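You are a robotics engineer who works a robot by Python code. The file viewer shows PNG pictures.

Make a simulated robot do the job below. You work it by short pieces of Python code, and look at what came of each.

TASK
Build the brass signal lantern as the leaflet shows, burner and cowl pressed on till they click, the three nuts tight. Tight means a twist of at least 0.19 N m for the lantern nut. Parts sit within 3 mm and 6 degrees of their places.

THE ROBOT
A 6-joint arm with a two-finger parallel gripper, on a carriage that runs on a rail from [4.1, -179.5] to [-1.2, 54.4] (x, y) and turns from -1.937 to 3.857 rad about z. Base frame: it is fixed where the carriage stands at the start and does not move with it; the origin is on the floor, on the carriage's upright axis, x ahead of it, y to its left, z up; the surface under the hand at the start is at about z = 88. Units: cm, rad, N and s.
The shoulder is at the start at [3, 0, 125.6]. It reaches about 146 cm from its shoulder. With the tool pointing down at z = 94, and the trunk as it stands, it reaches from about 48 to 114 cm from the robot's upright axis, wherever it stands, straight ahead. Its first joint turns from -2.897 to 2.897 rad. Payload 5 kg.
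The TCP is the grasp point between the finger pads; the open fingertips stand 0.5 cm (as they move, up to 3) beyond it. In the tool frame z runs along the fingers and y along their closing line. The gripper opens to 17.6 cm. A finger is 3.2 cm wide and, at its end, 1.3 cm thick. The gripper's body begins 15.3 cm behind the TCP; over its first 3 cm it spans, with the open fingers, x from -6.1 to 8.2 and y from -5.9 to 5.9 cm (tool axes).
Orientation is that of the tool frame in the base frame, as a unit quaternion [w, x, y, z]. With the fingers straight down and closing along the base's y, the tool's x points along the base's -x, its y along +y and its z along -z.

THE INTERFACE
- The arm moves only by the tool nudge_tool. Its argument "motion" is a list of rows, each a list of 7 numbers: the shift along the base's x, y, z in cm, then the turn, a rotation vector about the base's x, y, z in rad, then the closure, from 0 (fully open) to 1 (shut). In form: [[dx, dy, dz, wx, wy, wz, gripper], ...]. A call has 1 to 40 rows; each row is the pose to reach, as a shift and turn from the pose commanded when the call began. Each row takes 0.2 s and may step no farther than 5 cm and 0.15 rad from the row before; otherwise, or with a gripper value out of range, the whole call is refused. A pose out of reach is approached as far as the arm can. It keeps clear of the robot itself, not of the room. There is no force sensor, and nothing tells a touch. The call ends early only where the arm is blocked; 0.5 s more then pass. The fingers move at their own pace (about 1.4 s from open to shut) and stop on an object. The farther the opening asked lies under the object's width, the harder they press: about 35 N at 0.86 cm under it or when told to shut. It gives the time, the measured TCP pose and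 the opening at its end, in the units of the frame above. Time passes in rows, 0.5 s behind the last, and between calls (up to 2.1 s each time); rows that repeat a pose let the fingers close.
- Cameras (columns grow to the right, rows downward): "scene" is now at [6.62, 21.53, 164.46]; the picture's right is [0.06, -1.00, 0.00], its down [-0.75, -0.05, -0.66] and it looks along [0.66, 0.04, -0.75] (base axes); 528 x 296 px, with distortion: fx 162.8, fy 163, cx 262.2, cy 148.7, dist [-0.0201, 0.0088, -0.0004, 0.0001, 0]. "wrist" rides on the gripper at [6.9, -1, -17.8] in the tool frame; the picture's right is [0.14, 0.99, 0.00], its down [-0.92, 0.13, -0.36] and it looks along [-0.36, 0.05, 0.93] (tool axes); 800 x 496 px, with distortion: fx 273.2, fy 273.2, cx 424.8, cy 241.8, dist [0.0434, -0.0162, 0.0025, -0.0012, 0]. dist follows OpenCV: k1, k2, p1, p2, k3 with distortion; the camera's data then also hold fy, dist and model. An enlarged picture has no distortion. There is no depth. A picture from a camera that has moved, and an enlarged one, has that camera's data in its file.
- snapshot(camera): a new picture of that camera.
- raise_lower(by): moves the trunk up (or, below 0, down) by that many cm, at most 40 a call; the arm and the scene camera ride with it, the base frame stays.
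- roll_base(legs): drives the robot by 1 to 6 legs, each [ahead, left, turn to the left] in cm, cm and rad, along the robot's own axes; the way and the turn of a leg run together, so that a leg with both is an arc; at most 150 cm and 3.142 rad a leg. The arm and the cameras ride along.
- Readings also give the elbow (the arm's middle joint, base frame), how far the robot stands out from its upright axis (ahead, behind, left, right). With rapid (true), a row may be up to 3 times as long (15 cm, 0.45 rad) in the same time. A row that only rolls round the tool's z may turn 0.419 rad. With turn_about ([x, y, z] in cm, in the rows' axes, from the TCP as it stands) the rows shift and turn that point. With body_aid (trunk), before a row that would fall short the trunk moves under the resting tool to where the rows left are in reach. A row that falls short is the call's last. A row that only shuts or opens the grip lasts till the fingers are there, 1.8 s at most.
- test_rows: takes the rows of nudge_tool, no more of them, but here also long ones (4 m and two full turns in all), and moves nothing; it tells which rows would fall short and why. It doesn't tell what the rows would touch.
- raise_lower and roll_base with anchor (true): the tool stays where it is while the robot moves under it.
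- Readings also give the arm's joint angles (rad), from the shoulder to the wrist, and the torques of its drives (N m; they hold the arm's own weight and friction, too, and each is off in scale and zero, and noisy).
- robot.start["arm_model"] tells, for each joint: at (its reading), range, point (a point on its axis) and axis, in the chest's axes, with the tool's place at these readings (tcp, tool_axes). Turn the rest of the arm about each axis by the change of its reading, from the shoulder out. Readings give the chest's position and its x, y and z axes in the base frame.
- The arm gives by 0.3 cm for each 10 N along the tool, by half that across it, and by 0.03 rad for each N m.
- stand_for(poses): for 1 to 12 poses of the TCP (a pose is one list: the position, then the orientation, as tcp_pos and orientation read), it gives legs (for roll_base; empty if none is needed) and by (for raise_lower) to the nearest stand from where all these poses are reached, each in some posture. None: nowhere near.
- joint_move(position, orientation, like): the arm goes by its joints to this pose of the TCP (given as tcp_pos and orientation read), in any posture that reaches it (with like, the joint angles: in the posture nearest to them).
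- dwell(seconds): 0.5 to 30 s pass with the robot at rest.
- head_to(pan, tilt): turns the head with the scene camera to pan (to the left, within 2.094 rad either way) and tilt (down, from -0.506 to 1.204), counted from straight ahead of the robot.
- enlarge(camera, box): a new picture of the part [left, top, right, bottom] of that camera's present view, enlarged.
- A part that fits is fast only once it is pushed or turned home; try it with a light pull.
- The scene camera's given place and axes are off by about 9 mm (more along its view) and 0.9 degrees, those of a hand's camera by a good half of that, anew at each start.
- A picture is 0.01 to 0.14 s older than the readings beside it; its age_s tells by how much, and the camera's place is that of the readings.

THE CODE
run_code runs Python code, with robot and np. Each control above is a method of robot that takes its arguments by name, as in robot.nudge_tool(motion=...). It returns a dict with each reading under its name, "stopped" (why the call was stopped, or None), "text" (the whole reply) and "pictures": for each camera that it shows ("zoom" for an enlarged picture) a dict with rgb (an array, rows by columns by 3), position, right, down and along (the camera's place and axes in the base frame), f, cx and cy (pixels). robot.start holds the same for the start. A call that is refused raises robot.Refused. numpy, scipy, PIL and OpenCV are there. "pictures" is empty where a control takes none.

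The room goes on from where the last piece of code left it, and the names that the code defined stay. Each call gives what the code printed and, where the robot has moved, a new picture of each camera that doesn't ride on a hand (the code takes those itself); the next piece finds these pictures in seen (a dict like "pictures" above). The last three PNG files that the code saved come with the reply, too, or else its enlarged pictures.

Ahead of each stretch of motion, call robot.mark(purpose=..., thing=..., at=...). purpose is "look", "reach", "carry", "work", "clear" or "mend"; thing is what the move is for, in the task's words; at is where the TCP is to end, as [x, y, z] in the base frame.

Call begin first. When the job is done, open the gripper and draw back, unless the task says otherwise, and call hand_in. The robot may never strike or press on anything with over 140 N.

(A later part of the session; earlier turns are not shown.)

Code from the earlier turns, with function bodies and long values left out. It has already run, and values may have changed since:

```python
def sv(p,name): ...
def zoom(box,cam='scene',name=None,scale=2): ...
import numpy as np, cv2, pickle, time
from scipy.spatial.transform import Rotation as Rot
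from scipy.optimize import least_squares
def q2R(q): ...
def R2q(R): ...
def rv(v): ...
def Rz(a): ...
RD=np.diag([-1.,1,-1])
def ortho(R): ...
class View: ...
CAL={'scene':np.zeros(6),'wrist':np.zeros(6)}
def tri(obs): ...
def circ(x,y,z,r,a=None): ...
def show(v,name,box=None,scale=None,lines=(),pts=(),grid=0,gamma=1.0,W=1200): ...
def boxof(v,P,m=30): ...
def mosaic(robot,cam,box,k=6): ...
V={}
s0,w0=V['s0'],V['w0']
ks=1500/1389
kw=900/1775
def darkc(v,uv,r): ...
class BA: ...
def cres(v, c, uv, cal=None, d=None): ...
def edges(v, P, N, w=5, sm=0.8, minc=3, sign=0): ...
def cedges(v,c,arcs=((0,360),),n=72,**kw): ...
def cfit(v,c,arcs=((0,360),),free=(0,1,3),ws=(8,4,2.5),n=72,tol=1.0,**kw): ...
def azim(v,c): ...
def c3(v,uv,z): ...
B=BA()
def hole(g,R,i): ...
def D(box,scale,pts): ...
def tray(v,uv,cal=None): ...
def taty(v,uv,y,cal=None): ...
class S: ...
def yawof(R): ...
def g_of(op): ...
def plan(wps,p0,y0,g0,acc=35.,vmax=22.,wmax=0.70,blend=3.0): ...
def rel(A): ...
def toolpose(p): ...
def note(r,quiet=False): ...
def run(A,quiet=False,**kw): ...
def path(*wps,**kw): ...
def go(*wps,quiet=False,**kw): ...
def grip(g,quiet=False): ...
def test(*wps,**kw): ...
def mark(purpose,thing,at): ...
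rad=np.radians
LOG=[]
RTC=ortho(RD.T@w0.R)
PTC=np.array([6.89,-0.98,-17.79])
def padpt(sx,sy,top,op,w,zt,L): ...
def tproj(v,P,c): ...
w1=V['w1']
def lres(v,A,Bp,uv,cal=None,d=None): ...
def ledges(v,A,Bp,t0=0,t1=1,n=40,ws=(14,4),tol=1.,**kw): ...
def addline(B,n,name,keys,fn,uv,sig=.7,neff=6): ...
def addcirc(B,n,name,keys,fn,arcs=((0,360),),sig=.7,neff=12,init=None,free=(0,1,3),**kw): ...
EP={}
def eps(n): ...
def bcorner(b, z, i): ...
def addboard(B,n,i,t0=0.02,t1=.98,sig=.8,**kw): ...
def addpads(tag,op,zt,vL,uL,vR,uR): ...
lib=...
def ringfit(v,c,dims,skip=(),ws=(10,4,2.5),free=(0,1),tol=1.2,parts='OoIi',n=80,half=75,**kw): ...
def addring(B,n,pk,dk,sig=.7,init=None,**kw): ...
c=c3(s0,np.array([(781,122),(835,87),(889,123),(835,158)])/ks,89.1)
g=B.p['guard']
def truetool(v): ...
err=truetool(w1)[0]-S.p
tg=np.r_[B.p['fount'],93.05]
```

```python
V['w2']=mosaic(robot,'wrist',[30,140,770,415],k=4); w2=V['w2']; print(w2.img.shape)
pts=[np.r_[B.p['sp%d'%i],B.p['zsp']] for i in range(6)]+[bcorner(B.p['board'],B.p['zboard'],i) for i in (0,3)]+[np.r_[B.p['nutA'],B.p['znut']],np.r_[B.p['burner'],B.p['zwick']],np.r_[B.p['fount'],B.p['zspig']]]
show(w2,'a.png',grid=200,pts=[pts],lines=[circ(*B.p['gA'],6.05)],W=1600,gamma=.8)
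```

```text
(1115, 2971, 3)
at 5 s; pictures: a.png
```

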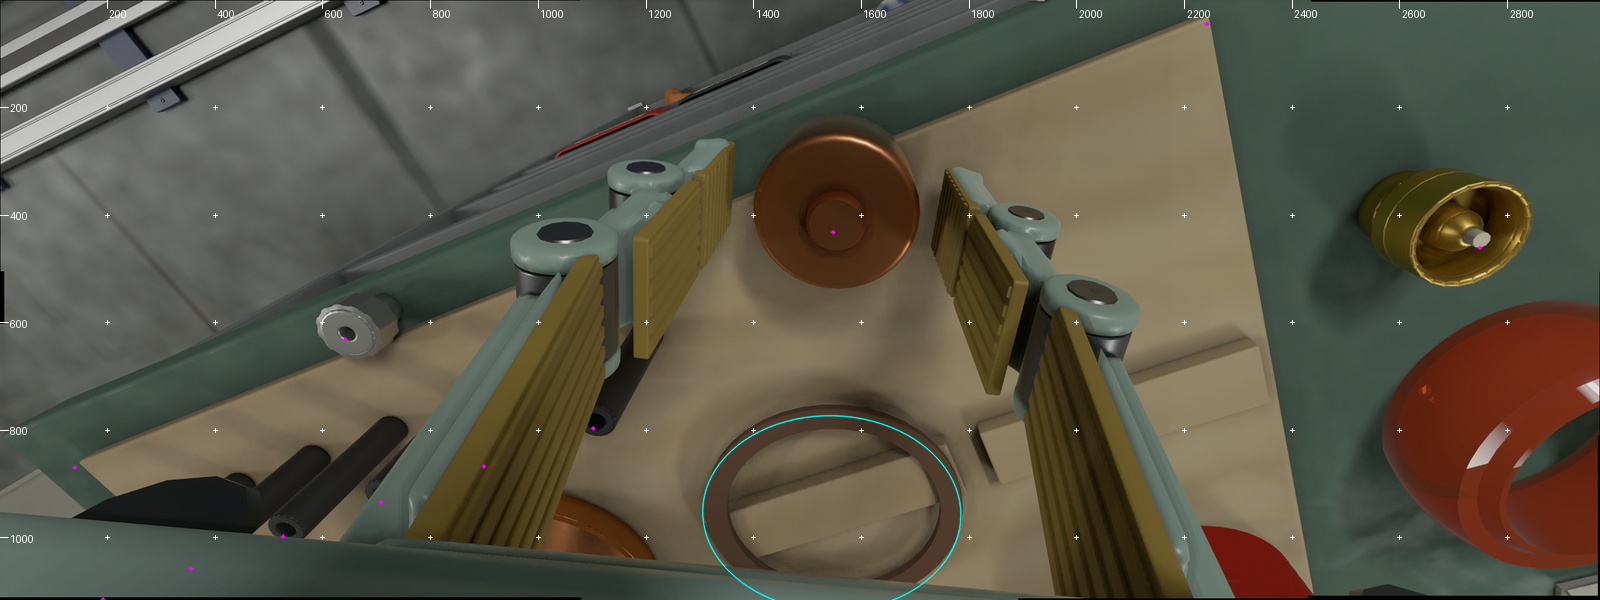

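```python
k2=1600/2971
SG=(.1,.1,.1,.003,.003,.003)
for n in('w0','w1','w2'): B.view(n,SG)
P2=lambda a,z:np.r_[a,z]
B.pt('w2','sp3',['sp3','zsp'],P2,darkc(w2,D([0,0],k2,(286,527)),16),1.5)
B.pt('w2','nutA',['nutA','znut'],P2,D([0,0],k2,(347,333)),2)
B.pt('w2','wick',['burner','zwick'],P2,D([0,0],k2,(1481,239)),2)
B.pt('w2','spig',['fount','zspig'],P2,D([0,0],k2,(836,223)),2)
B.pt('w2','bc0',['bc0','zboard'],P2,D([0,0],k2,(79,462)),2.5)
B.solve()
addring(B,'w2','gA','gdim',ws=(10,5,3),skip=[(-90,50)]);addboard(B,'w2',2,.5,.99,ws=(8,));addboard(B,'w2',0,.005,.06,ws=(8,))
B.solve();B.pr('c:','d:','z','R','g','f','pad','board','top','b');B.rep(2.5)
for n in('w0','w1','w2'):
    p,R=truetool(V[n]); print(n,p,Rot.from_matrix(R@(Rz(0 if n=='w0' else rad(-28))@RD).T).as_rotvec()*1e3)
for l in LOG: print(l['r']['tcp_pos'],toolpose(l['cam'])[0],l['p'])
```

```text
cost 122.5 its 3
w2 gA [65.949  8.783 89.819] [ 0.013 -0.013  0.   ] {'O': (12, 0.5), 'o': (31, -0.0), 'I': (30, 0.1), 'i': (12, 0.4)}
w2 board 2 40 [-0.8  0.1]
w2 board 0 27 [-0.1  0.4]
cost 129.0 its 2
c:scene [ 0.4109  0.1768 -0.7219  0.0041  0.011  -0.0106] +- [0.1389 0.1373 0.1869 0.001  0.0014 0.0012]
c:wrist [ 0.6929  0.0336 -0.513   0.0006 -0.0024  0.012 ] +- [0.0377 0.0597 0.1457 0.0017 0.0017 0.001 ]
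d:s0 [ 0.0018  0.002  -0.0014 -0.0001  0.0001  0.    ] +- [0.0198 0.0197 0.0199 0.0005 0.0005 0.0005]
d:w0 [ 0.0333  0.0296  0.0124 -0.0041 -0.0009 -0.0008] +- [0.0743 0.0632 0.0612 0.0017 0.0016 0.0014]
zsp [94.357] +- [0.173]
Rrod [7.378] +- [0.021]
guard [96.524  3.042 90.465  0.024] +- [0.138 0.081 0.183 0.002]
top [ 97.926 -14.398  89.285   0.024] +- [0.152 0.075 0.188 0.003]
znut [89.95] +- [0.18]
zboard [88.596] +- [0.184]
bc0 [ 51.329 -24.461] +- [0.081 0.086]
bc1 [107.141 -23.094] +- [0.222 0.127]
base [ 62.916  62.897 103.181  -0.492] +- [0.247 0.232 0.292 0.004]
zfoot [89.373] +- [0.343]
pad [3.098 4.172] +- [0.021 0.035]
f17 [17.576  0.554] +- [0.068 0.137]
d:w1 [ 0.0354 -0.1107 -0.0054 -0.0024 -0.0008  0.0002] +- [0.069  0.0685 0.0573 0.0018 0.0016 0.0015]
fount [51.201 14.743] +- [0.077 0.077]
zspig [92.816] +- [0.178]
burner [60.487 35.98 ] +- [0.123 0.138]
zwick [91.322] +- [0.204]
board [ 51.27  -24.508   0.024  55.877  53.888] +- [0.073 0.076 0.002 0.149 0.129]
f9 [9.165 2.838] +- [0.045 0.145]
gA [65.933  8.787 89.847] +- [0.081 0.065 0.179]
gdim [6.062 5.015 0.343] +- [0.015 0.013 0.021]
gB [97.287 25.212 88.938] +- [0.155 0.116 0.186]
guarddim [8.271 6.473 0.595] +- [0.024 0.021 0.028]
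d:w2 [-0.0139  0.1358  0.0067 -0.0035 -0.0006 -0.0004] +- [0.0686 0.0702 0.0612 0.0019 0.0016 0.0015]
   prior:c:wrist 6 3.29 [ 2.31   0.112 -1.14   0.105 -0.405  2.   ]
   pad9-1 8 3.27 
   pad91 8 4.24 
   pad17-1 8 3.11 
   pad171 8 3.3 
w0 [ 63.044 -26.381 113.239] [-0.612 -4.199  0.364]
w1 [ 51.221  14.368 103.004] [-8.755 -7.204  2.151]
w2 [51.13  14.711 93.062] [-3.518  1.468  1.638]
[51.19, 14.48, 102.99] [ 51.273  14.328 103.022] [ 51.062  14.526 103.   ]
[51.05, 14.82, 92.92] [50.958 14.801 92.995] [51.041 14.875 93.05 ]
at 5 s; pictures: none, as the robot has not moved
```

```python
grip(g_of(4.8))
V['w3']=mosaic(robot,'wrist',[350,190,500,300],k=5); show(V['w3'],'a.png',grid=50,gamma=.7)
```

```text
t=5.7 cmd=[51.041 14.875 93.05 ] yaw=-28.0 meas=[50.941 14.812 93.006] err=[-0.1   -0.064 -0.044] rot_err(mrad)=[-1.6  4.3  1.5] tcp=[51.03, 14.82, 92.94] open=5.71 stopped=None
   q=[-0.3, 0.682, 0.0, 2.428, -0.028, 0.035, 0.815] tq=[-0.45, -46.34, 2.25, -4.19, 0.21, 0.21, 0.0] chest=125.61
at 6 s; pictures: scene, a.png
```

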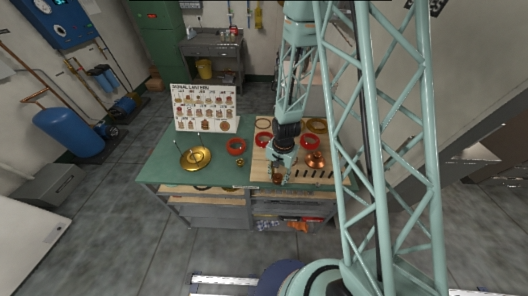

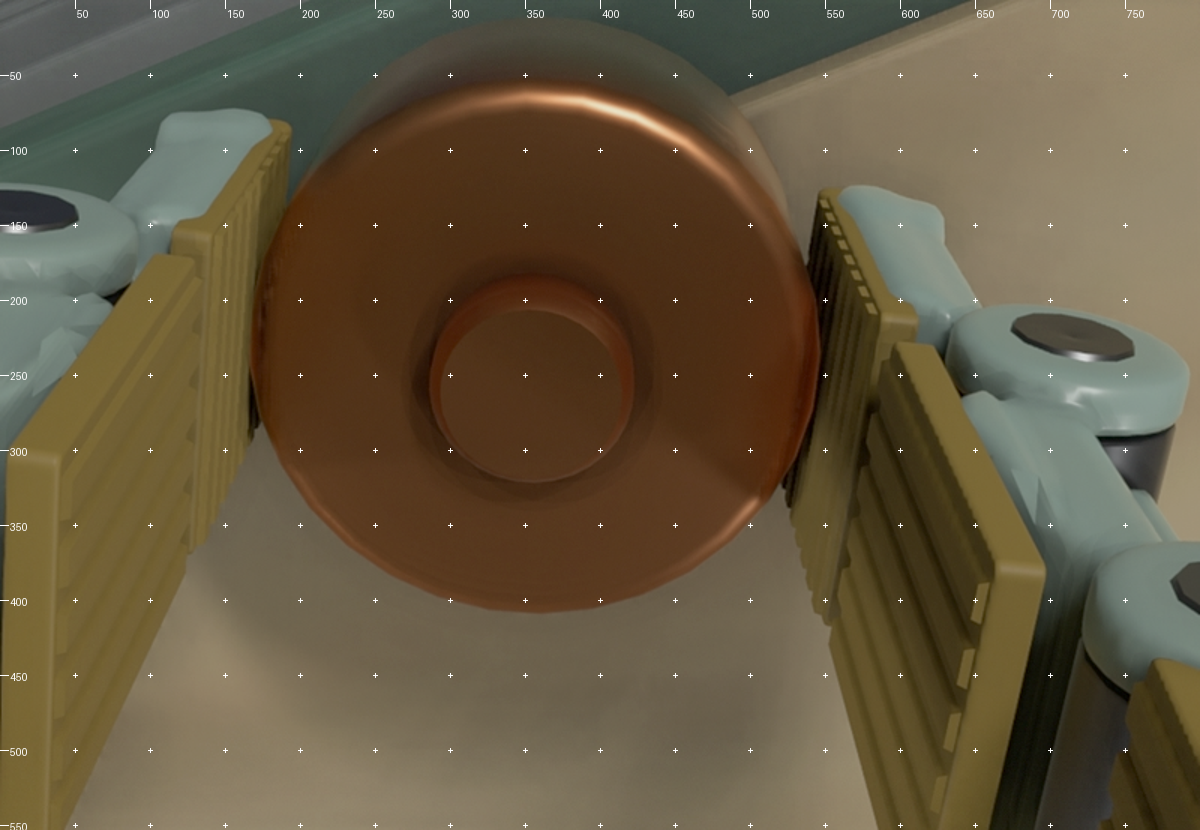

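```python
b=B.p['base']
mark('carry','fount',[b[0],b[1],93.6])
go(dict(p=S.p+[0,0,7],b=4),dict(p=[58,42,110],yaw=rad(10),b=10),dict(p=[b[0],b[1],110],yaw=rad(32)))
sv(S.w,'w.png')
```

```text
t=9.4 cmd=[ 62.916  62.897 110.   ] yaw=32.0 meas=[ 62.935  62.944 110.086] err=[0.019 0.048 0.086] rot_err(mrad)=[-1.6  3.3  0. ] tcp=[63.03, 63.09, 110.17] open=5.71 stopped=None
   q=[-0.81, 0.756, 0.0, 1.503, 0.002, 0.887, 0.253] tq=[0.57, -64.71, 1.77, -17.85, 0.25, 0.47, -0.03] chest=125.61
at 9 s; pictures: scene, w.png
```

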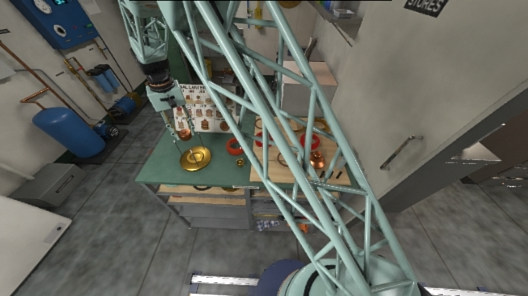

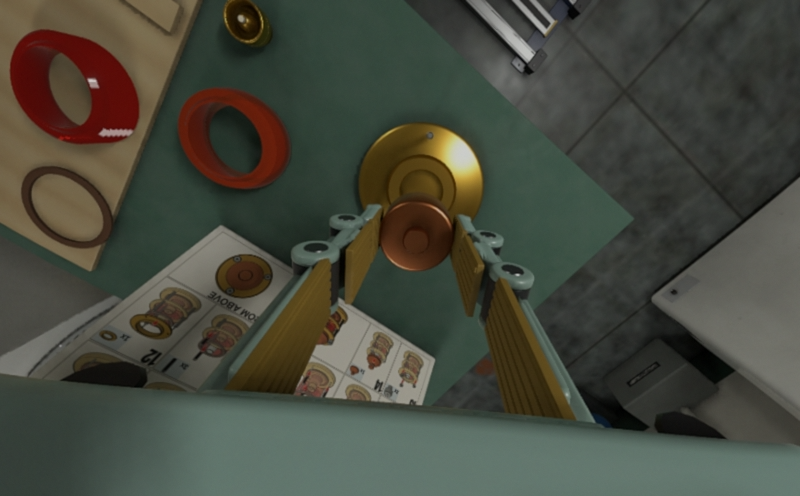

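```python
V['w4']=mosaic(robot,'wrist',[0,0,330,300],k=4); w4=V['w4']
V['w4b']=mosaic(robot,'wrist',[345,115,495,280],k=6); w4b=V['w4b']
V['s1']=mosaic(robot,'scene',[160,105,225,178]); s1=V['s1']
b=B.p['base'];R=B.p['Rrod'];zf=B.p['zfoot'][0]
show(w4,'a.png',grid=100,lines=[circ(*B.p['gB'],6.05),[bcorner(B.p['board'],B.p['zboard'],i) for i in (1,2,3)]],pts=[np.r_[B.p['burner'],B.p['zwick']]],gamma=.7)
show(w4b,'b.png',grid=100,lines=[circ(b[0],b[1],zf+.9,3.0),circ(b[0],b[1],zf,8.9)],pts=[[hole(b,R,i) for i in range(3)]],gamma=.7)
show(s1,'c.png',grid=50)
```

```text
at 9 s; pictures: a.png, b.png, c.png
```

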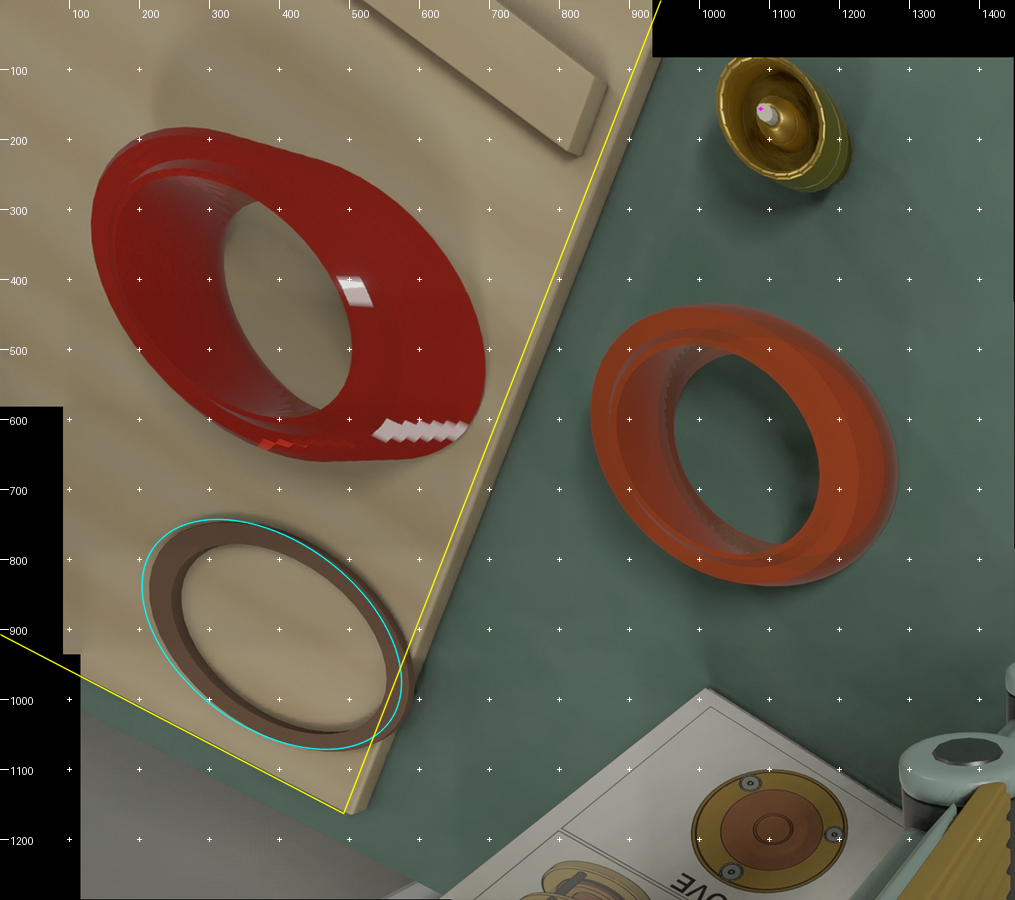

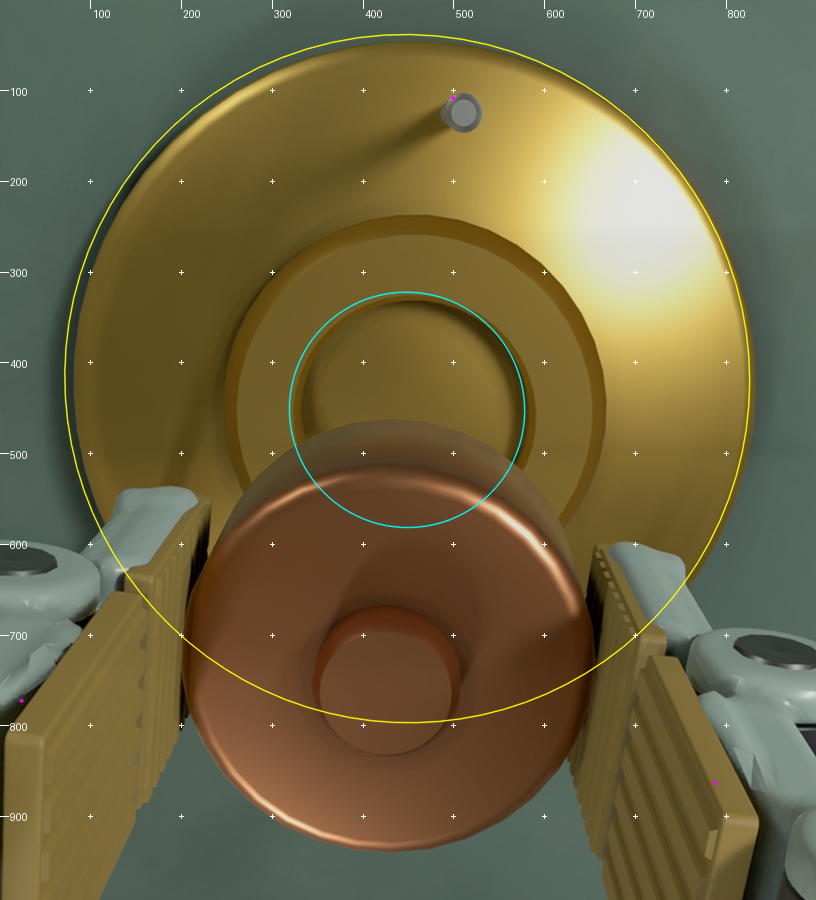

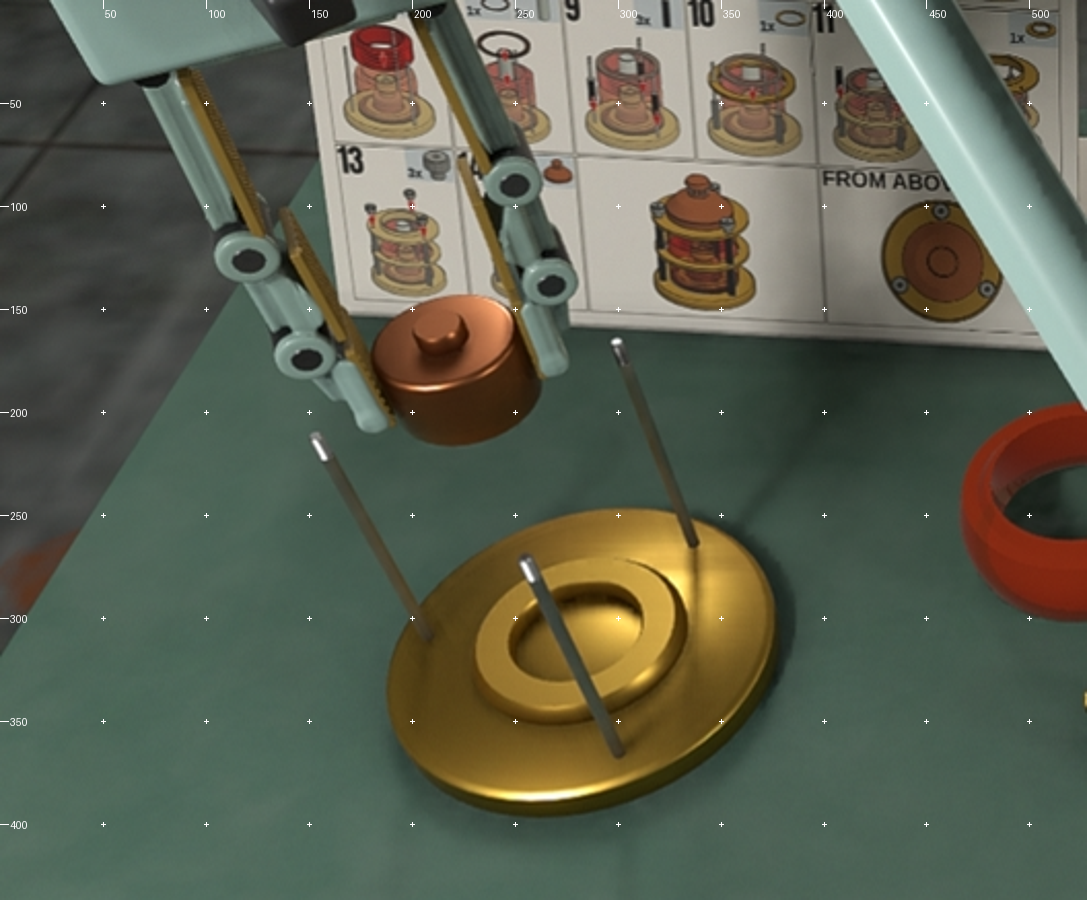

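```python
lib=r'''
def G_(n): return getattr(V[n],'grp',n)
def _pt(s,n,name,keys,fn,uv,sig=0.7):
    v=V[n]; uv=np.array(uv,float)
    s.add(f'{n}|{name}',['c:'+v.cam,'d:'+G_(n)]+list(keys),lambda c,d,*a:((v.proj(fn(*a),c,d)-uv)/sig).ravel())
def _ci(s,n,name,keys,fn,uv,sig=0.7,neff=12):
    v=V[n]; uv=np.array(uv,float); w=min(1,np.sqrt(neff/len(uv)))
    s.add(f'{n}|{name}',['c:'+v.cam,'d:'+G_(n)]+list(keys),lambda c,d,*a:cres(v,fn(*a),uv,c,d)/sig*w)
BA.pt=_pt;BA.ci=_ci
def addline(B,n,name,keys,fn,uv,sig=.7,neff=6):
    v=V[n]; w=min(1,np.sqrt(neff/len(uv)))
    B.add(f'{n}|{name}',['c:'+v.cam,'d:'+G_(n)]+list(keys),lambda c,d,*a:lres(v,*fn(*a),uv,c,d)/sig*w)
def solve(B,**kw):
    B.solve(**kw)
    for n,v in V.items():
        if 'd:'+G_(n) in B.p: v.d=B.p['d:'+G_(n)].copy()
def toolof(v,c,d):
    o,R=v.pose(c,d); Rt=R@(RTC@rv(c[3:])).T; return o-Rt@(PTC+RTC@c[:3]),Rt
def wview(B,n,log=None,subs=(),touch=False):
    l=LOG[-1] if log is None else log; v=V[n]; v.log=l; B.view(n,(.12,.12,.12,.003,.003,.003))
    for m in subs: V[m].grp=n; V[m].log=l
    pr=np.array(l['r']['tcp_pos']);Rr_=q2R(l['r']['orientation']); Rc=Rz(l['yaw'])@RD
    def f(c,d):
        p,R=toolof(v,c,d); return np.r_[(p-pr)/.1,Rot.from_matrix(R@Rr_.T).as_rotvec()/.003,(p-l['p'])/(2 if touch else .17),Rot.from_matrix(R@Rc.T).as_rotvec()/.008]
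    B.add('prior:tcp:'+n,['c:wrist','d:'+n],f)
def sview(B,n):
    v=V[n]; v.pos=V['s0'].pos; v.R=V['s0'].R; B.view(n,[.01]*3+[.0005]*3)
def tstate(n):
    p,R=truetool(V[n]); l=V[n].log; e=Rot.from_matrix(R@(Rz(l['yaw'])@RD).T).as_rotvec()
    print(n,'true',p,'true-cmd',p-l['p'],'rot mrad',np.round(e*1e3,1),'| read-cmd',np.array(l['r']['tcp_pos'])-l['p']); return p,R
'''
open('lib5.py','w').write(lib); exec(lib)
print(s1.pos,s1.R-s0.R)
wview(B,'w0',dict(r=robot.start,p=np.array([62.94,-26.41,113.21]),yaw=0.));wview(B,'w1',LOG[0],['w1B']);wview(B,'w2',LOG[1]);wview(B,'w4',None,['w4b']);sview(B,'s1')
k4=900/w4.img.shape[0];k4b=900/w4b.img.shape[0]
B.pt('w4','wick',['burner','zwick'],P2,D([0,0],k4,(765,112)),2.5)
B.pt('w4','bc2',['board','zboard'],lambda b,z:bcorner(b,z,2),D([0,0],k4,(351,815)),2.5)
B.pt('w4b','tip2',['base','Rrod'],lambda g,R:hole(g,R,2),D([0,0],k4b,(463.5,112.5)),1)
solve(B)
addring(B,'w4','gB','gdim',ws=(10,5,3))
B.par('zcol',[90.2]);B.par('rcol',[3.05,4.55])
a=azim(w4b,B.p['base'])
addcirc(B,'w4b','colI',['base','zcol','rcol'],lambda b,z,r:[b[0],b[1],z[0],r[0]],arcs=[(a-105,a+105)],ws=(8,3,2.5),init=c3(w4b,D([0,0],k4b,[(292,410),(412,294),(535,412)]),90.2))
addcirc(B,'w4b','colO',['base','zcol','rcol'],lambda b,z,r:[b[0],b[1],z[0],r[1]],arcs=[(a-115,a+115)],ws=(4,3,2.5),init=c3(w4b,D([0,0],k4b,[(236,410),(412,234),(592,412)]),90.2))
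for n in('s0','s1'):
    a=azim(V[n],B.p['base'])
    addcirc(B,n,'colI',['base','zcol','rcol'],lambda b,z,r:[b[0],b[1],z[0],r[0]],arcs=[(a+60,a+130),(a+170,a+300)],ws=(2.5,2),sig=.5)
    addcirc(B,n,'colO',['base','zcol','rcol'],lambda b,z,r:[b[0],b[1],z[0],r[1]],arcs=[(a-80,a-20),(a+20,a+80)],ws=(2.5,2),sig=.5)
solve(B);B.pr('c:','z','R','r','ba','bu','g');B.rep(3)
for n in('w0','w1','w2','w4'): tstate(n)
show(w4b,'b.png',pts=eps('w4b'),gamma=.7);show(s1,'c.png',box=[170,230,400,410],pts=eps('s1'))
```

```text
[  6.63  21.53 164.46] [[-0. -0. -0.]
 [-0.  0. -0.]
 [ 0.  0. -0.]]
cost 142.4 its 3
w4 gB [97.426 25.3   88.821] [ 0.043 -0.049  0.   ] {'O': (40, 0.2), 'o': (28, 0.3), 'I': (35, -0.0), 'i': (40, 0.0)}
w4b colI fit [63.002 63.199 90.2    3.11 ] d [-0.     0.015  0.    -0.006] 42 0.12
w4b colO fit [63.001 63.199 90.2    4.551] d [-0.003 -0.005  0.    -0.01 ] 39 0.2
s0 colI fit [62.873 63.128 90.2    3.093] d [-0.145 -0.099  0.     0.043] 33 0.19
s0 colO fit [62.848 63.124 90.2    4.545] d [-0.17  -0.103  0.    -0.005] 18 0.23
s1 colI fit [62.923 63.152 90.2    3.093] d [-0.094 -0.074  0.     0.043] 32 0.12
s1 colO fit [62.896 63.149 90.2    4.546] d [-0.121 -0.078  0.    -0.004] 18 0.25
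cost 158.2 its 3
c:scene [ 0.2757  0.1798 -0.924   0.0039  0.0109 -0.0102] +- [0.1068 0.1223 0.1304 0.0009 0.001  0.0008]
c:wrist [ 0.7185 -0.0045 -0.5365 -0.0014 -0.0035  0.0122] +- [0.0254 0.0553 0.1442 0.0012 0.0011 0.0009]
zsp [94.268] +- [0.158]
Rrod [7.401] +- [0.013]
guard [96.629  3.109 90.366  0.023] +- [0.084 0.045 0.164 0.002]
znut [89.848] +- [0.162]
zboard [88.493] +- [0.163]
base [ 63.015  63.216 103.068  -0.494] +- [0.066 0.068 0.172 0.002]
zfoot [89.202] +- [0.182]
zspig [92.72] +- [0.163]
burner [60.502 36.165] +- [0.064 0.055]
zwick [91.227] +- [0.165]
gA [65.953  8.881 89.75 ] +- [0.054 0.035 0.16 ]
gdim [6.08  5.032 0.351] +- [0.009 0.008 0.015]
gB [97.403 25.347 88.845] +- [0.091 0.053 0.164]
guarddim [8.296 6.493 0.598] +- [0.017 0.016 0.028]
zcol [90.089] +- [0.173]
rcol [3.113 4.56 ] +- [0.007 0.01 ]
   prior:c:wrist 6 3.42 [ 2.395 -0.015 -1.192 -0.225 -0.589  2.03 ]
   pad9-1 8 3.34 
   pad91 8 4.47 
   pad17-1 8 3.22 
   pad171 8 3.55 
w0 true [ 63.02  -26.397 113.216] true-cmd [0.08  0.013 0.006] rot mrad [ 0.5 -2.4  0.4] | read-cmd [ 0.   -0.02 -0.09]
w1 true [ 51.181  14.485 102.981] true-cmd [ 0.119 -0.04  -0.019] rot mrad [-6.9 -5.7  2.3] | read-cmd [ 0.128 -0.046 -0.01 ]
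w2 true [51.089 14.832 93.006] true-cmd [ 0.049 -0.043 -0.044] rot mrad [-1.8  2.8  1.9] | read-cmd [ 0.009 -0.055 -0.13 ]
w4 true [ 62.948  62.979 110.076] true-cmd [0.032 0.082 0.076] rot mrad [-1.6  2.7 -1.1] | read-cmd [0.114 0.193 0.17 ]
at 9 s; pictures: b.png, c.png
```

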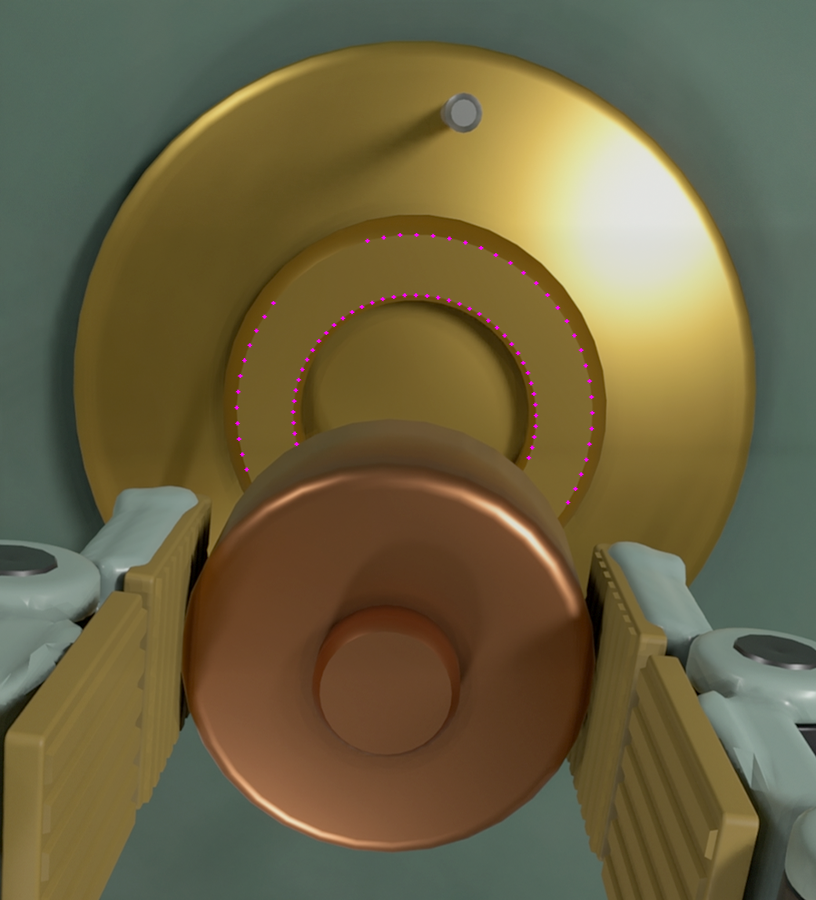

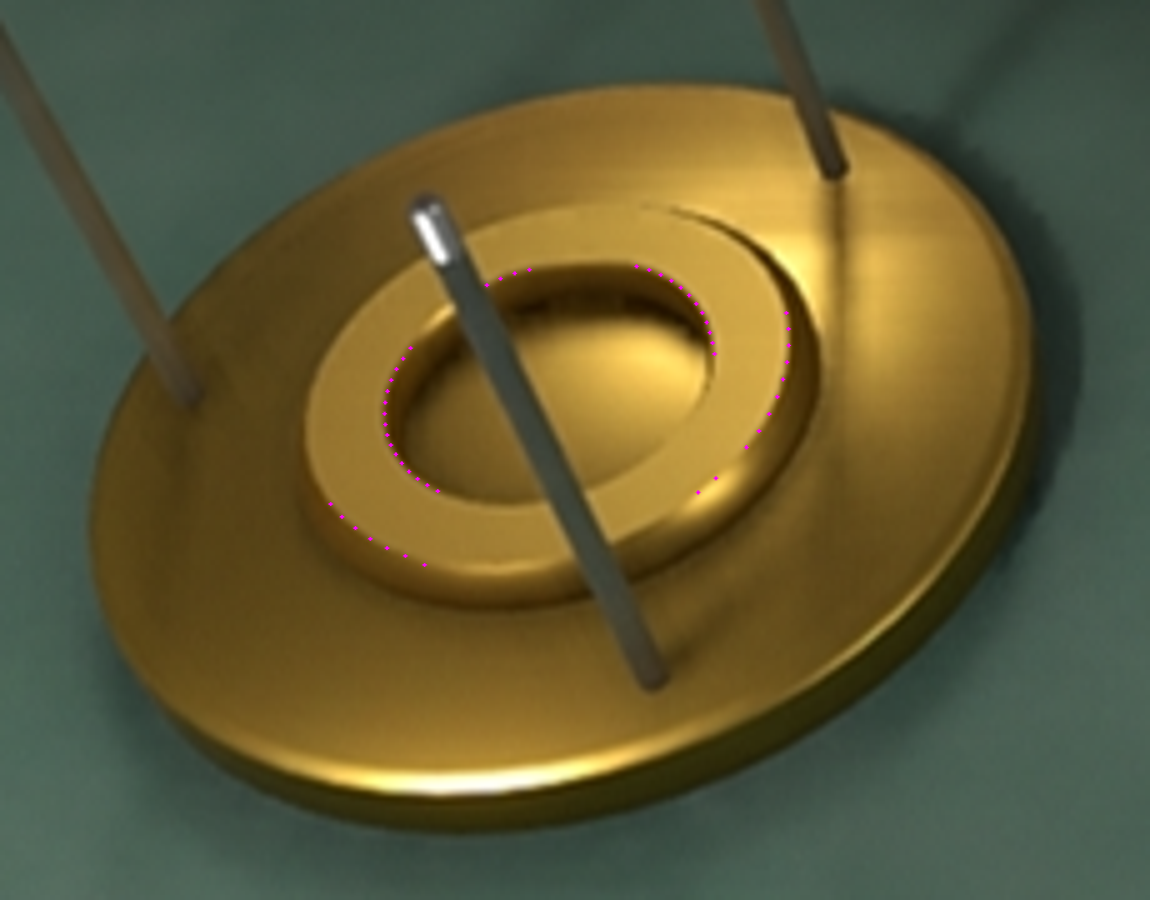

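```python
p4,R4=truetool(w4)
zs=p4[2]-.286
c=c3(w4b,D([0,0],k4b,[(319,692),(386,630),(452,692),(386,754)]),zs);c,e,rms=cfit(w4b,c,ws=(3,2),minc=1.5);print('spigot',c,rms,len(e),'tool',R4.T@(c[:3]-p4))
a=azim(w4b,c)
zb=zs-(92.72-88.49)
cb=c3(w4b,D([0,0],k4b,[(260,487),(390,420),(530,482)]),zb);cb,e2,rms=cfit(w4b,cb,arcs=[(a-50,a+50)],ws=(3,2),minc=1.5);print('bottom',cb,rms,len(e2),'tool',R4.T@(cb[:3]-p4))
for zt in(zs-1.0,zs-1.2):
    ct=c3(w4b,D([0,0],k4b,[(200,740),(386,850),(570,760)]),zt);ct,e3,rms=cfit(w4b,ct,arcs=[(a+110,a+250)],ws=(3,2),minc=1.5);print('top',ct,rms,len(e3),'tool',R4.T@(ct[:3]-p4))
print(c3(w4b,D([0,0],k4b,[(224,410),(412,214),(606,412)]),89.4),c3(w4b,D([0,0],k4b,[(301,410),(412,301),(527,412)]),89.4))
show(w4b,'b.png',pts=[e,e2,e3],gamma=.7)
show(s1,'c.png',box=[120,100,320,250],lines=[circ(*c),circ(c[0],c[1],zb,2.9),circ(c[0],c[1],zs-1,2.8)])
```

```text
spigot [ 63.052  63.026 109.79    0.88 ] 0.20454439950357123 63 tool [-0.114 -0.015  0.286]
bottom [ 63.095  63.071 105.56    2.929] 0.3169533112864022 20 tool [-0.188  0.     4.515]
top [ 63.044  63.02  108.79    2.887] 0.34581027369790934 23 tool [-0.107 -0.015  1.286]
top [ 63.105  63.062 108.59    2.917] 0.34581027332052877 23 tool [-0.182 -0.012  1.485]
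[62.999 63.229 89.4    4.988] [63.077 63.256 89.4    2.955]
at 9 s; pictures: b.png, c.png
```

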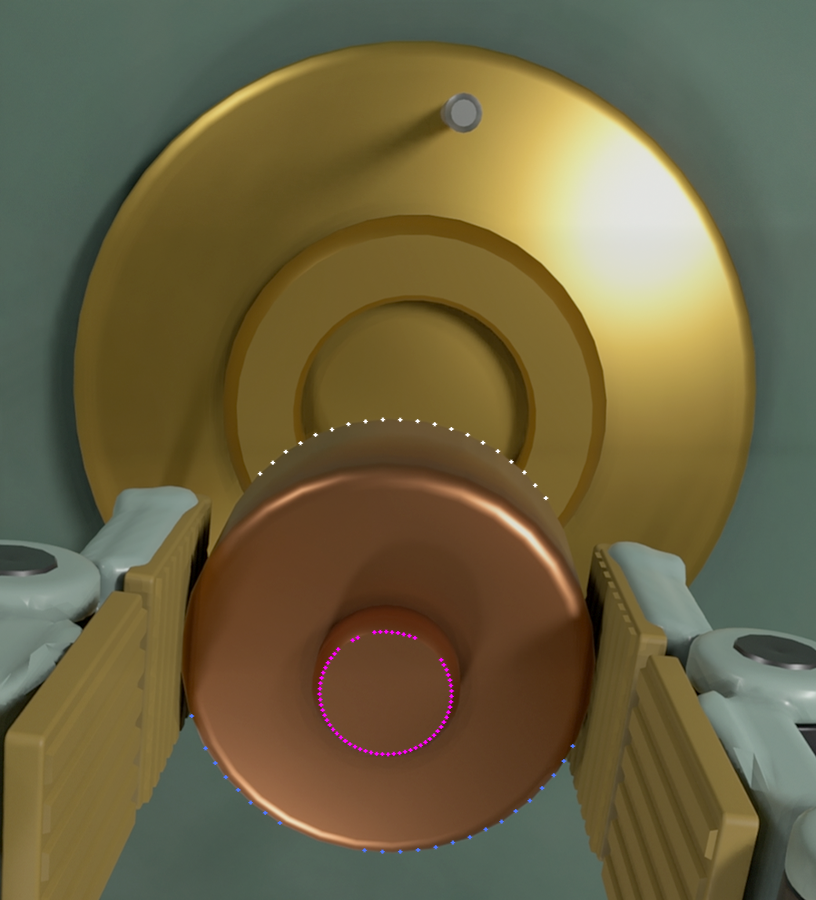

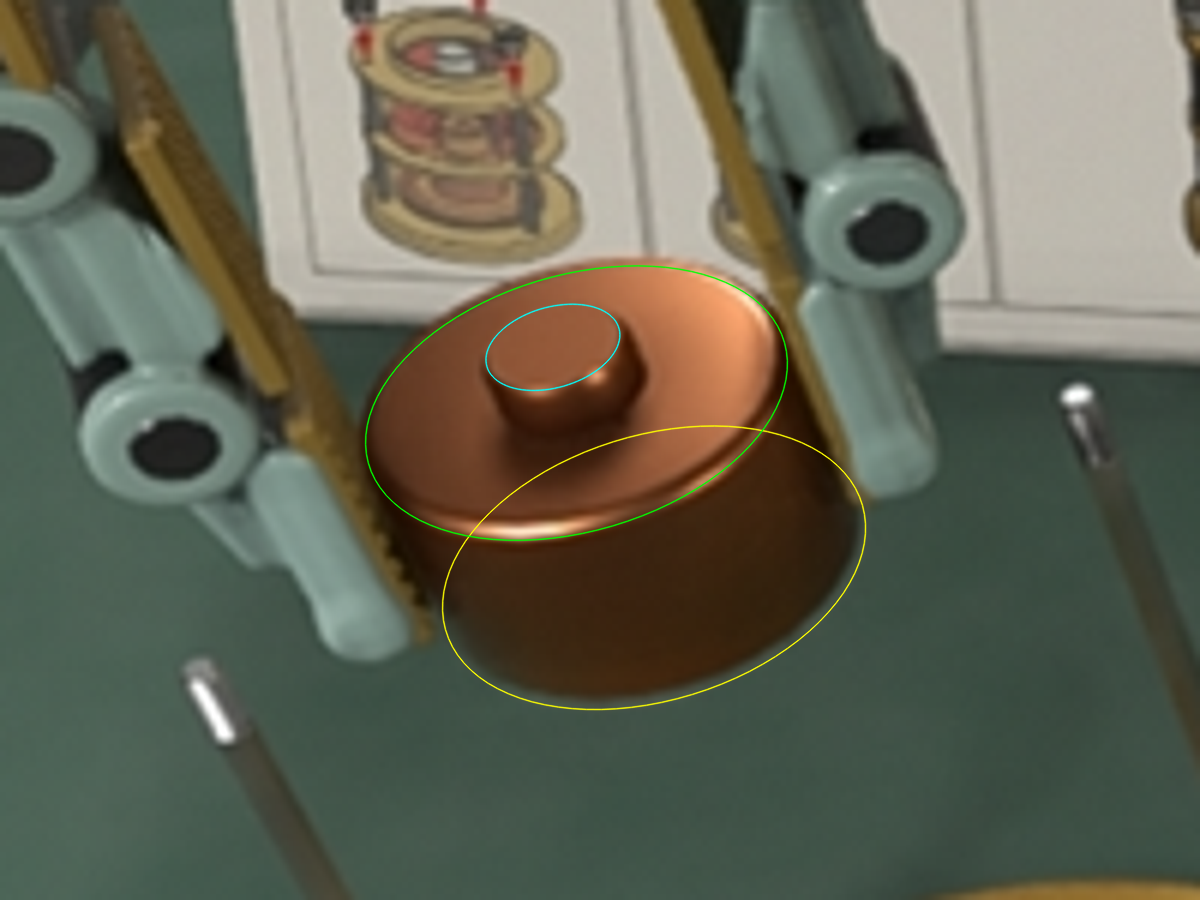

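```python
b=B.p['base']; off=np.array([-.11,-.015,0])
tg=np.r_[b[:2],95.2]-Rz(S.yaw)@RD@off
go(dict(p=np.r_[tg[:2],107],b=2),dict(p=tg,v=14))
V['w5']=mosaic(robot,'wrist',[280,60,560,300],k=4);w5=V['w5'];wview(B,'w5')
show(w5,'a.png',grid=100,lines=[circ(b[0],b[1],B.p['zcol'][0],r) for r in B.p['rcol']],pts=[[hole(b,B.p['Rrod'],i) for i in range(3)]],gamma=.7)
```

```text
t=11.4 cmd=[62.914 63.171 95.2  ] yaw=32.0 meas=[62.895 63.162 95.073] err=[-0.02  -0.009 -0.127] rot_err(mrad)=[ 2.7 -0.2 -1.5] tcp=[62.94, 63.15, 95.13] open=5.71 stopped=None
   q=[-0.812, 0.906, 0.0, 1.555, 0.005, 0.681, 0.251] tq=[0.18, -68.5, 1.64, -14.74, 0.28, -0.02, -0.09] chest=125.62
at 11 s; pictures: scene, a.png
```

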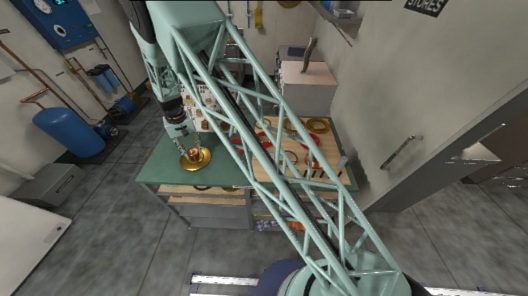

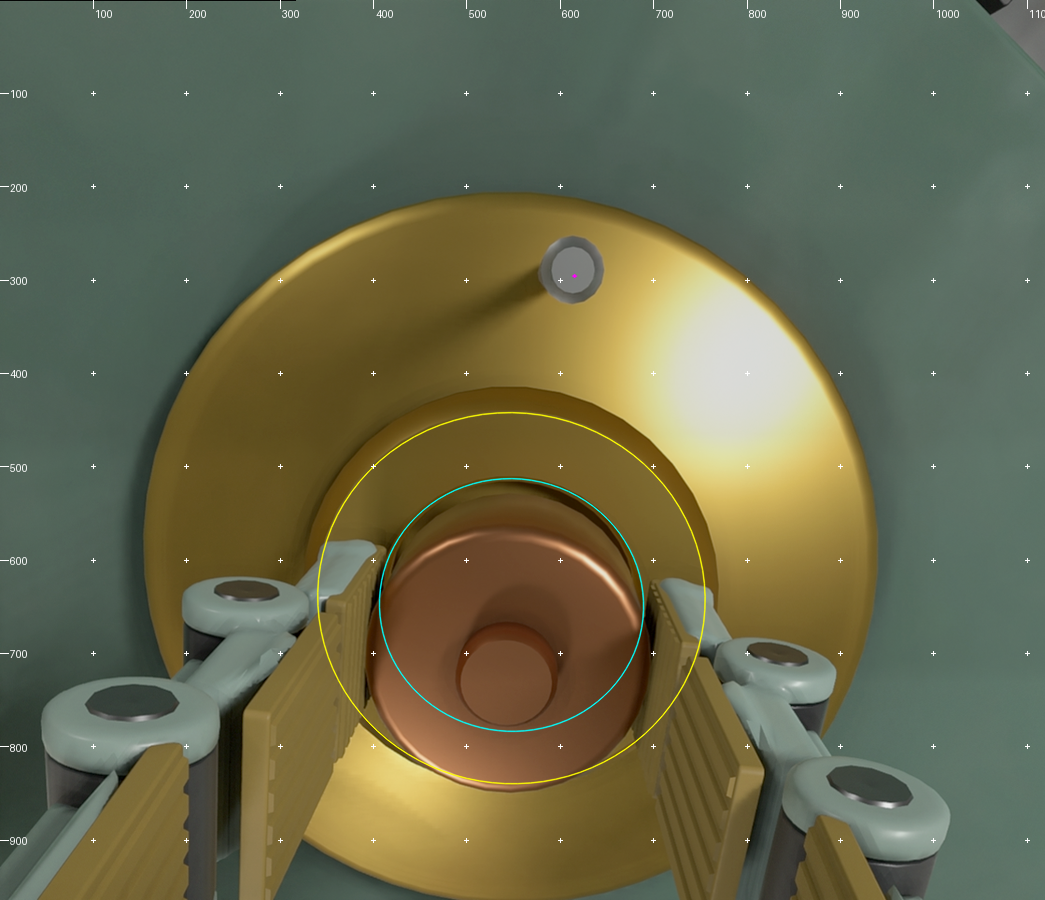

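```python
k5=900/w5.img.shape[0]
B.par('rim',[89.0,8.85]);B.par('cfoot',[89.5,4.97])
fRim=lambda b,r:[b[0],b[1],r[0],r[1]]
def addtip(n,i,r=.19,ws=(8,3,2),sig=.7,init=None,**kw):
    v=V[n];t=hole(B.p['base'],B.p['Rrod'],i); c,e,rms=cfit(v,np.r_[t,r] if init is None else init,ws=ws,n=40,**kw); print(n,'tip',i,c,c[:3]-t,len(e),round(rms,2))
    B.pt(n,'tip%d'%i,['base','Rrod'],lambda g,R:hole(g,R,i),v.proj(c[:3]),sig); EP.setdefault(n,{})['tip%d'%i]=e; return c
zt=B.p['base'][2]
addtip('w5',2,ws=(3,2),sig=1,init=c3(w5,D([0,0],k5,[(551,270),(573,247),(595,270),(573,293)]),zt))
print('rod outer',c3(w5,D([0,0],k5,[(541,270),(572,236),(604,270),(572,303)]),zt-.15))
a=azim(w5,B.p['base'])
addcirc(B,'w5','colO',['base','zcol','rcol'],lambda b,z,r:[b[0],b[1],z[0],r[1]],arcs=[(a-70,a+70)],ws=(4,3,2.5))
addcirc(B,'w5','rim',['base','rim'],fRim,arcs=[(a-75,a+75),(a+150,a+210)],ws=(14,5,3),tol=1.5,sig=1)
addcirc(B,'w4b','rim',['base','rim'],fRim,arcs=[(a-100,a+100)],ws=(10,5,3),tol=1.5,sig=1)
addcirc(B,'w5','cfoot',['base','cfoot'],fRim,arcs=[(a-70,a+70)],ws=(6,3,2.5),sig=1)
addcirc(B,'w4b','cfoot',['base','cfoot'],fRim,arcs=[(a-100,a+100)],ws=(5,3,2.5),sig=1)
solve(B);B.pr('c:w','z','R','r','ba','cf');B.rep(3,'w')
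tstate('w4');p,R=tstate('w5');print('fount-base',(p+R@[-.11,-.015,4.5])[:2]-B.p['base'][:2])
show(w5,'a.png',pts=eps('w5'),gamma=.7)
```

```text
w5 tip 2 [ 56.688  59.285 103.068   0.197] [-0.03  -0.043  0.   ] 40 0.09
rod outer [ 56.685  59.29  102.918   0.294]
w5 colO fit [62.988 63.169 90.089  4.557] d [-0.027 -0.047  0.    -0.003] 26 0.23
w5 rim fit [63.082 63.031 89.     8.83 ] d [ 0.067 -0.185  0.    -0.02 ] 21 0.57
w4b rim fit [63.    63.195 89.     8.958] d [-0.015 -0.022  0.     0.108] 27 0.43
w5 cfoot fit [62.953 63.135 89.5    4.953] d [-0.063 -0.082  0.    -0.017] 27 0.44
w4b cfoot fit [63.012 63.212 89.5    4.981] d [-0.003 -0.005  0.     0.011] 37 0.43
cost 337.9 its 7
c:wrist [ 0.6897  0.0113 -0.5332 -0.0005 -0.0022  0.0125] +- [0.0237 0.0547 0.144  0.0011 0.001  0.0009]
zsp [94.228] +- [0.157]
Rrod [7.403] +- [0.012]
znut [89.806] +- [0.161]
zboard [88.438] +- [0.161]
base [ 63.011  63.226 102.999  -0.492] +- [0.053 0.052 0.168 0.002]
zfoot [89.129] +- [0.176]
zspig [92.683] +- [0.162]
zwick [91.188] +- [0.163]
zcol [90.024] +- [0.168]
rcol [3.117 4.572] +- [0.007 0.009]
rim [88.85   8.981] +- [0.176 0.02 ]
cfoot [89.348  5.004] +- [0.18 0.01]
   w5|colO 26 4.48 
   w5|rim 21 18.15 
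   w5|cfoot 27 3.16 
w4 true [ 62.944  62.979 110.061] true-cmd [0.027 0.082 0.061] rot mrad [-1.9  1.8 -0.8] | read-cmd [0.114 0.193 0.17 ]
w5 true [62.9   63.201 95.232] true-cmd [-0.014  0.03   0.032] rot mrad [ 5.9  4.5 -4.7] | read-cmd [ 0.026 -0.021 -0.07 ]
fount-base [-0.029  0.046]
at 11 s; pictures: a.png
```

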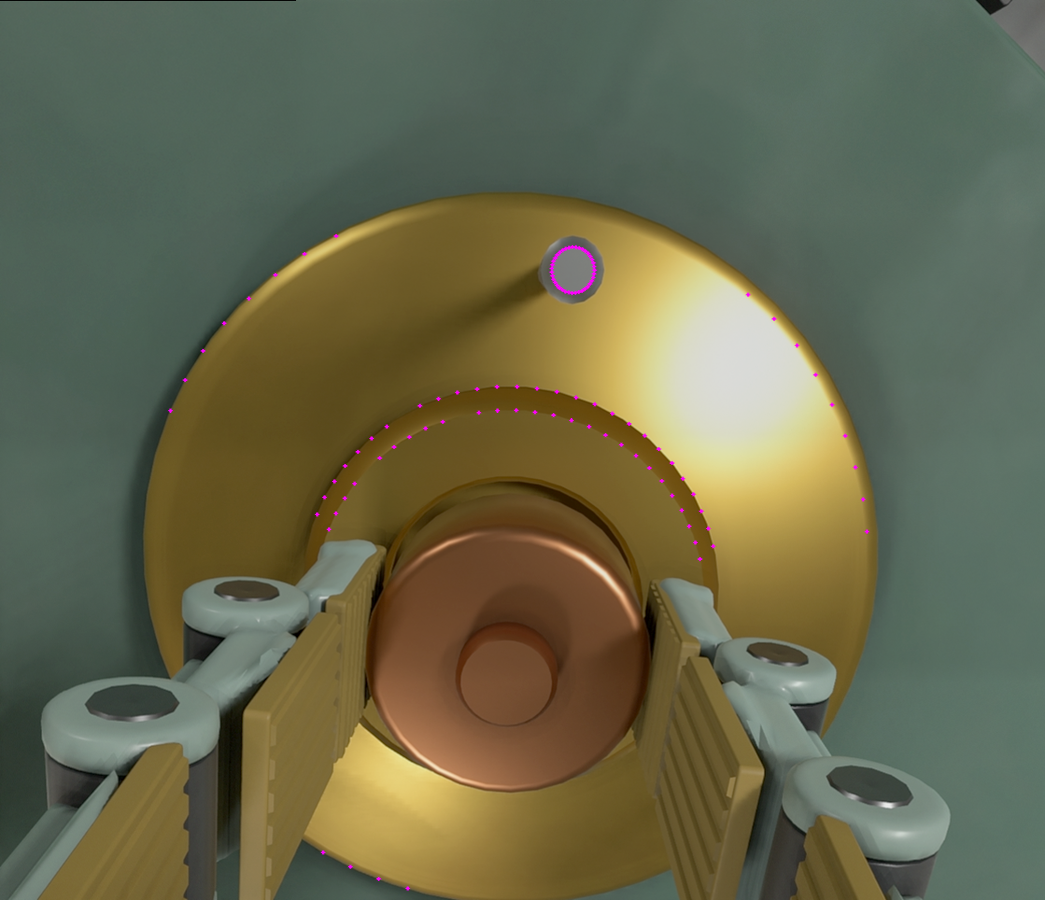

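```python
src=open('lib1.py').read()
src=src.replace("def edges(v,P,N,w=5,sm=0.8,minc=3,sign=0):","def edges(v,P,N,w=5,sm=0.8,minc=3,sign=0,col=None):").replace("        mm=m*(np.abs(ss)<=w)","        if col is not None: m=np.maximum(0,g@np.array(col,float)/np.linalg.norm(col))\n        mm=m*(np.abs(ss)<=w)")
open('lib1.py','w').write(src)
exec(src[src.index('def edges'):src.index('def cedges')])
B.drop('w5|rim');solve(B)
addcirc(B,'w5','rim',['base','rim'],fRim,arcs=[(a-75,a+75),(a+150,a+210)],ws=(5,3),tol=1.5,sig=1,col=(-1,1,0),minc=1.5)
addcirc(B,'w4b','rim',['base','rim'],fRim,arcs=[(a-100,a+100)],ws=(4,3),tol=1.5,sig=1,col=(-1,1,0),minc=1.5)
solve(B);B.pr('c:w','z','R','r','ba','cf');B.rep(3,'w')
tstate('w4');p,R=tstate('w5');d=(p+R@[-.11,-.015,4.5])[:2]-B.p['base'][:2];print('fount-base',d)
if np.linalg.norm(d)<.15:
    go(dict(p=np.r_[S.p[:2]-d,93.6],v=4))
    V['w6']=mosaic(robot,'wrist',[320,150,520,274],k=4);w6=V['w6'];wview(B,'w6',touch=True)
    V['s2']=mosaic(robot,'scene',[160,125,225,174]);sview(B,'s2')
    show(w6,'a.png',gamma=.7);show(V['s2'],'b.png',box=[150,50,420,296])
```

```text
cost 169.8 its 3
w5 rim fit [63.014 63.199 88.868  8.995] d [0.004 0.004 0.    0.005] 36 0.34
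w4b rim fit [63.013 63.198 88.868  8.99 ] d [0.002 0.003 0.    0.   ] 40 0.33
cost 169.5 its 2
c:wrist [ 0.7169 -0.0046 -0.5335 -0.0014 -0.0035  0.0122] +- [0.0236 0.0547 0.1441 0.0011 0.001  0.0009]
zsp [94.275] +- [0.157]
Rrod [7.399] +- [0.012]
znut [89.856] +- [0.161]
zboard [88.502] +- [0.161]
base [ 63.01   63.194 103.084  -0.494] +- [0.053 0.052 0.168 0.002]
zfoot [89.223] +- [0.176]
zspig [92.728] +- [0.162]
zwick [91.24] +- [0.163]
zcol [90.109] +- [0.168]
rcol [3.112 4.557] +- [0.007 0.009]
rim [88.892  8.983] +- [0.175 0.019]
cfoot [89.422  4.985] +- [0.18 0.01]
w4 true [ 62.945  62.958 110.078] true-cmd [0.028 0.062 0.078] rot mrad [-1.8  2.7 -1. ] | read-cmd [0.114 0.193 0.17 ]
w5 true [62.918 63.184 95.112] true-cmd [ 0.004  0.013 -0.088] rot mrad [ 3.5  0.4 -2.4] | read-cmd [ 0.026 -0.021 -0.07 ]
fount-base [0.008 0.051]
t=12.3 cmd=[62.907 63.119 93.6  ] yaw=32.0 meas=[62.777 63.311 93.815] err=[-0.13   0.192  0.215] rot_err(mrad)=[ 1.1  3.7 -1.8] tcp=[62.89, 63.19, 93.65] open=5.71 stopped=None
   q=[-0.812, 0.923, 0.0, 1.553, 0.003, 0.668, 0.255] tq=[0.97, -68.72, 1.84, -14.51, 0.39, -0.17, -0.14] chest=125.61
at 12 s; pictures: scene, a.png, b.png
```

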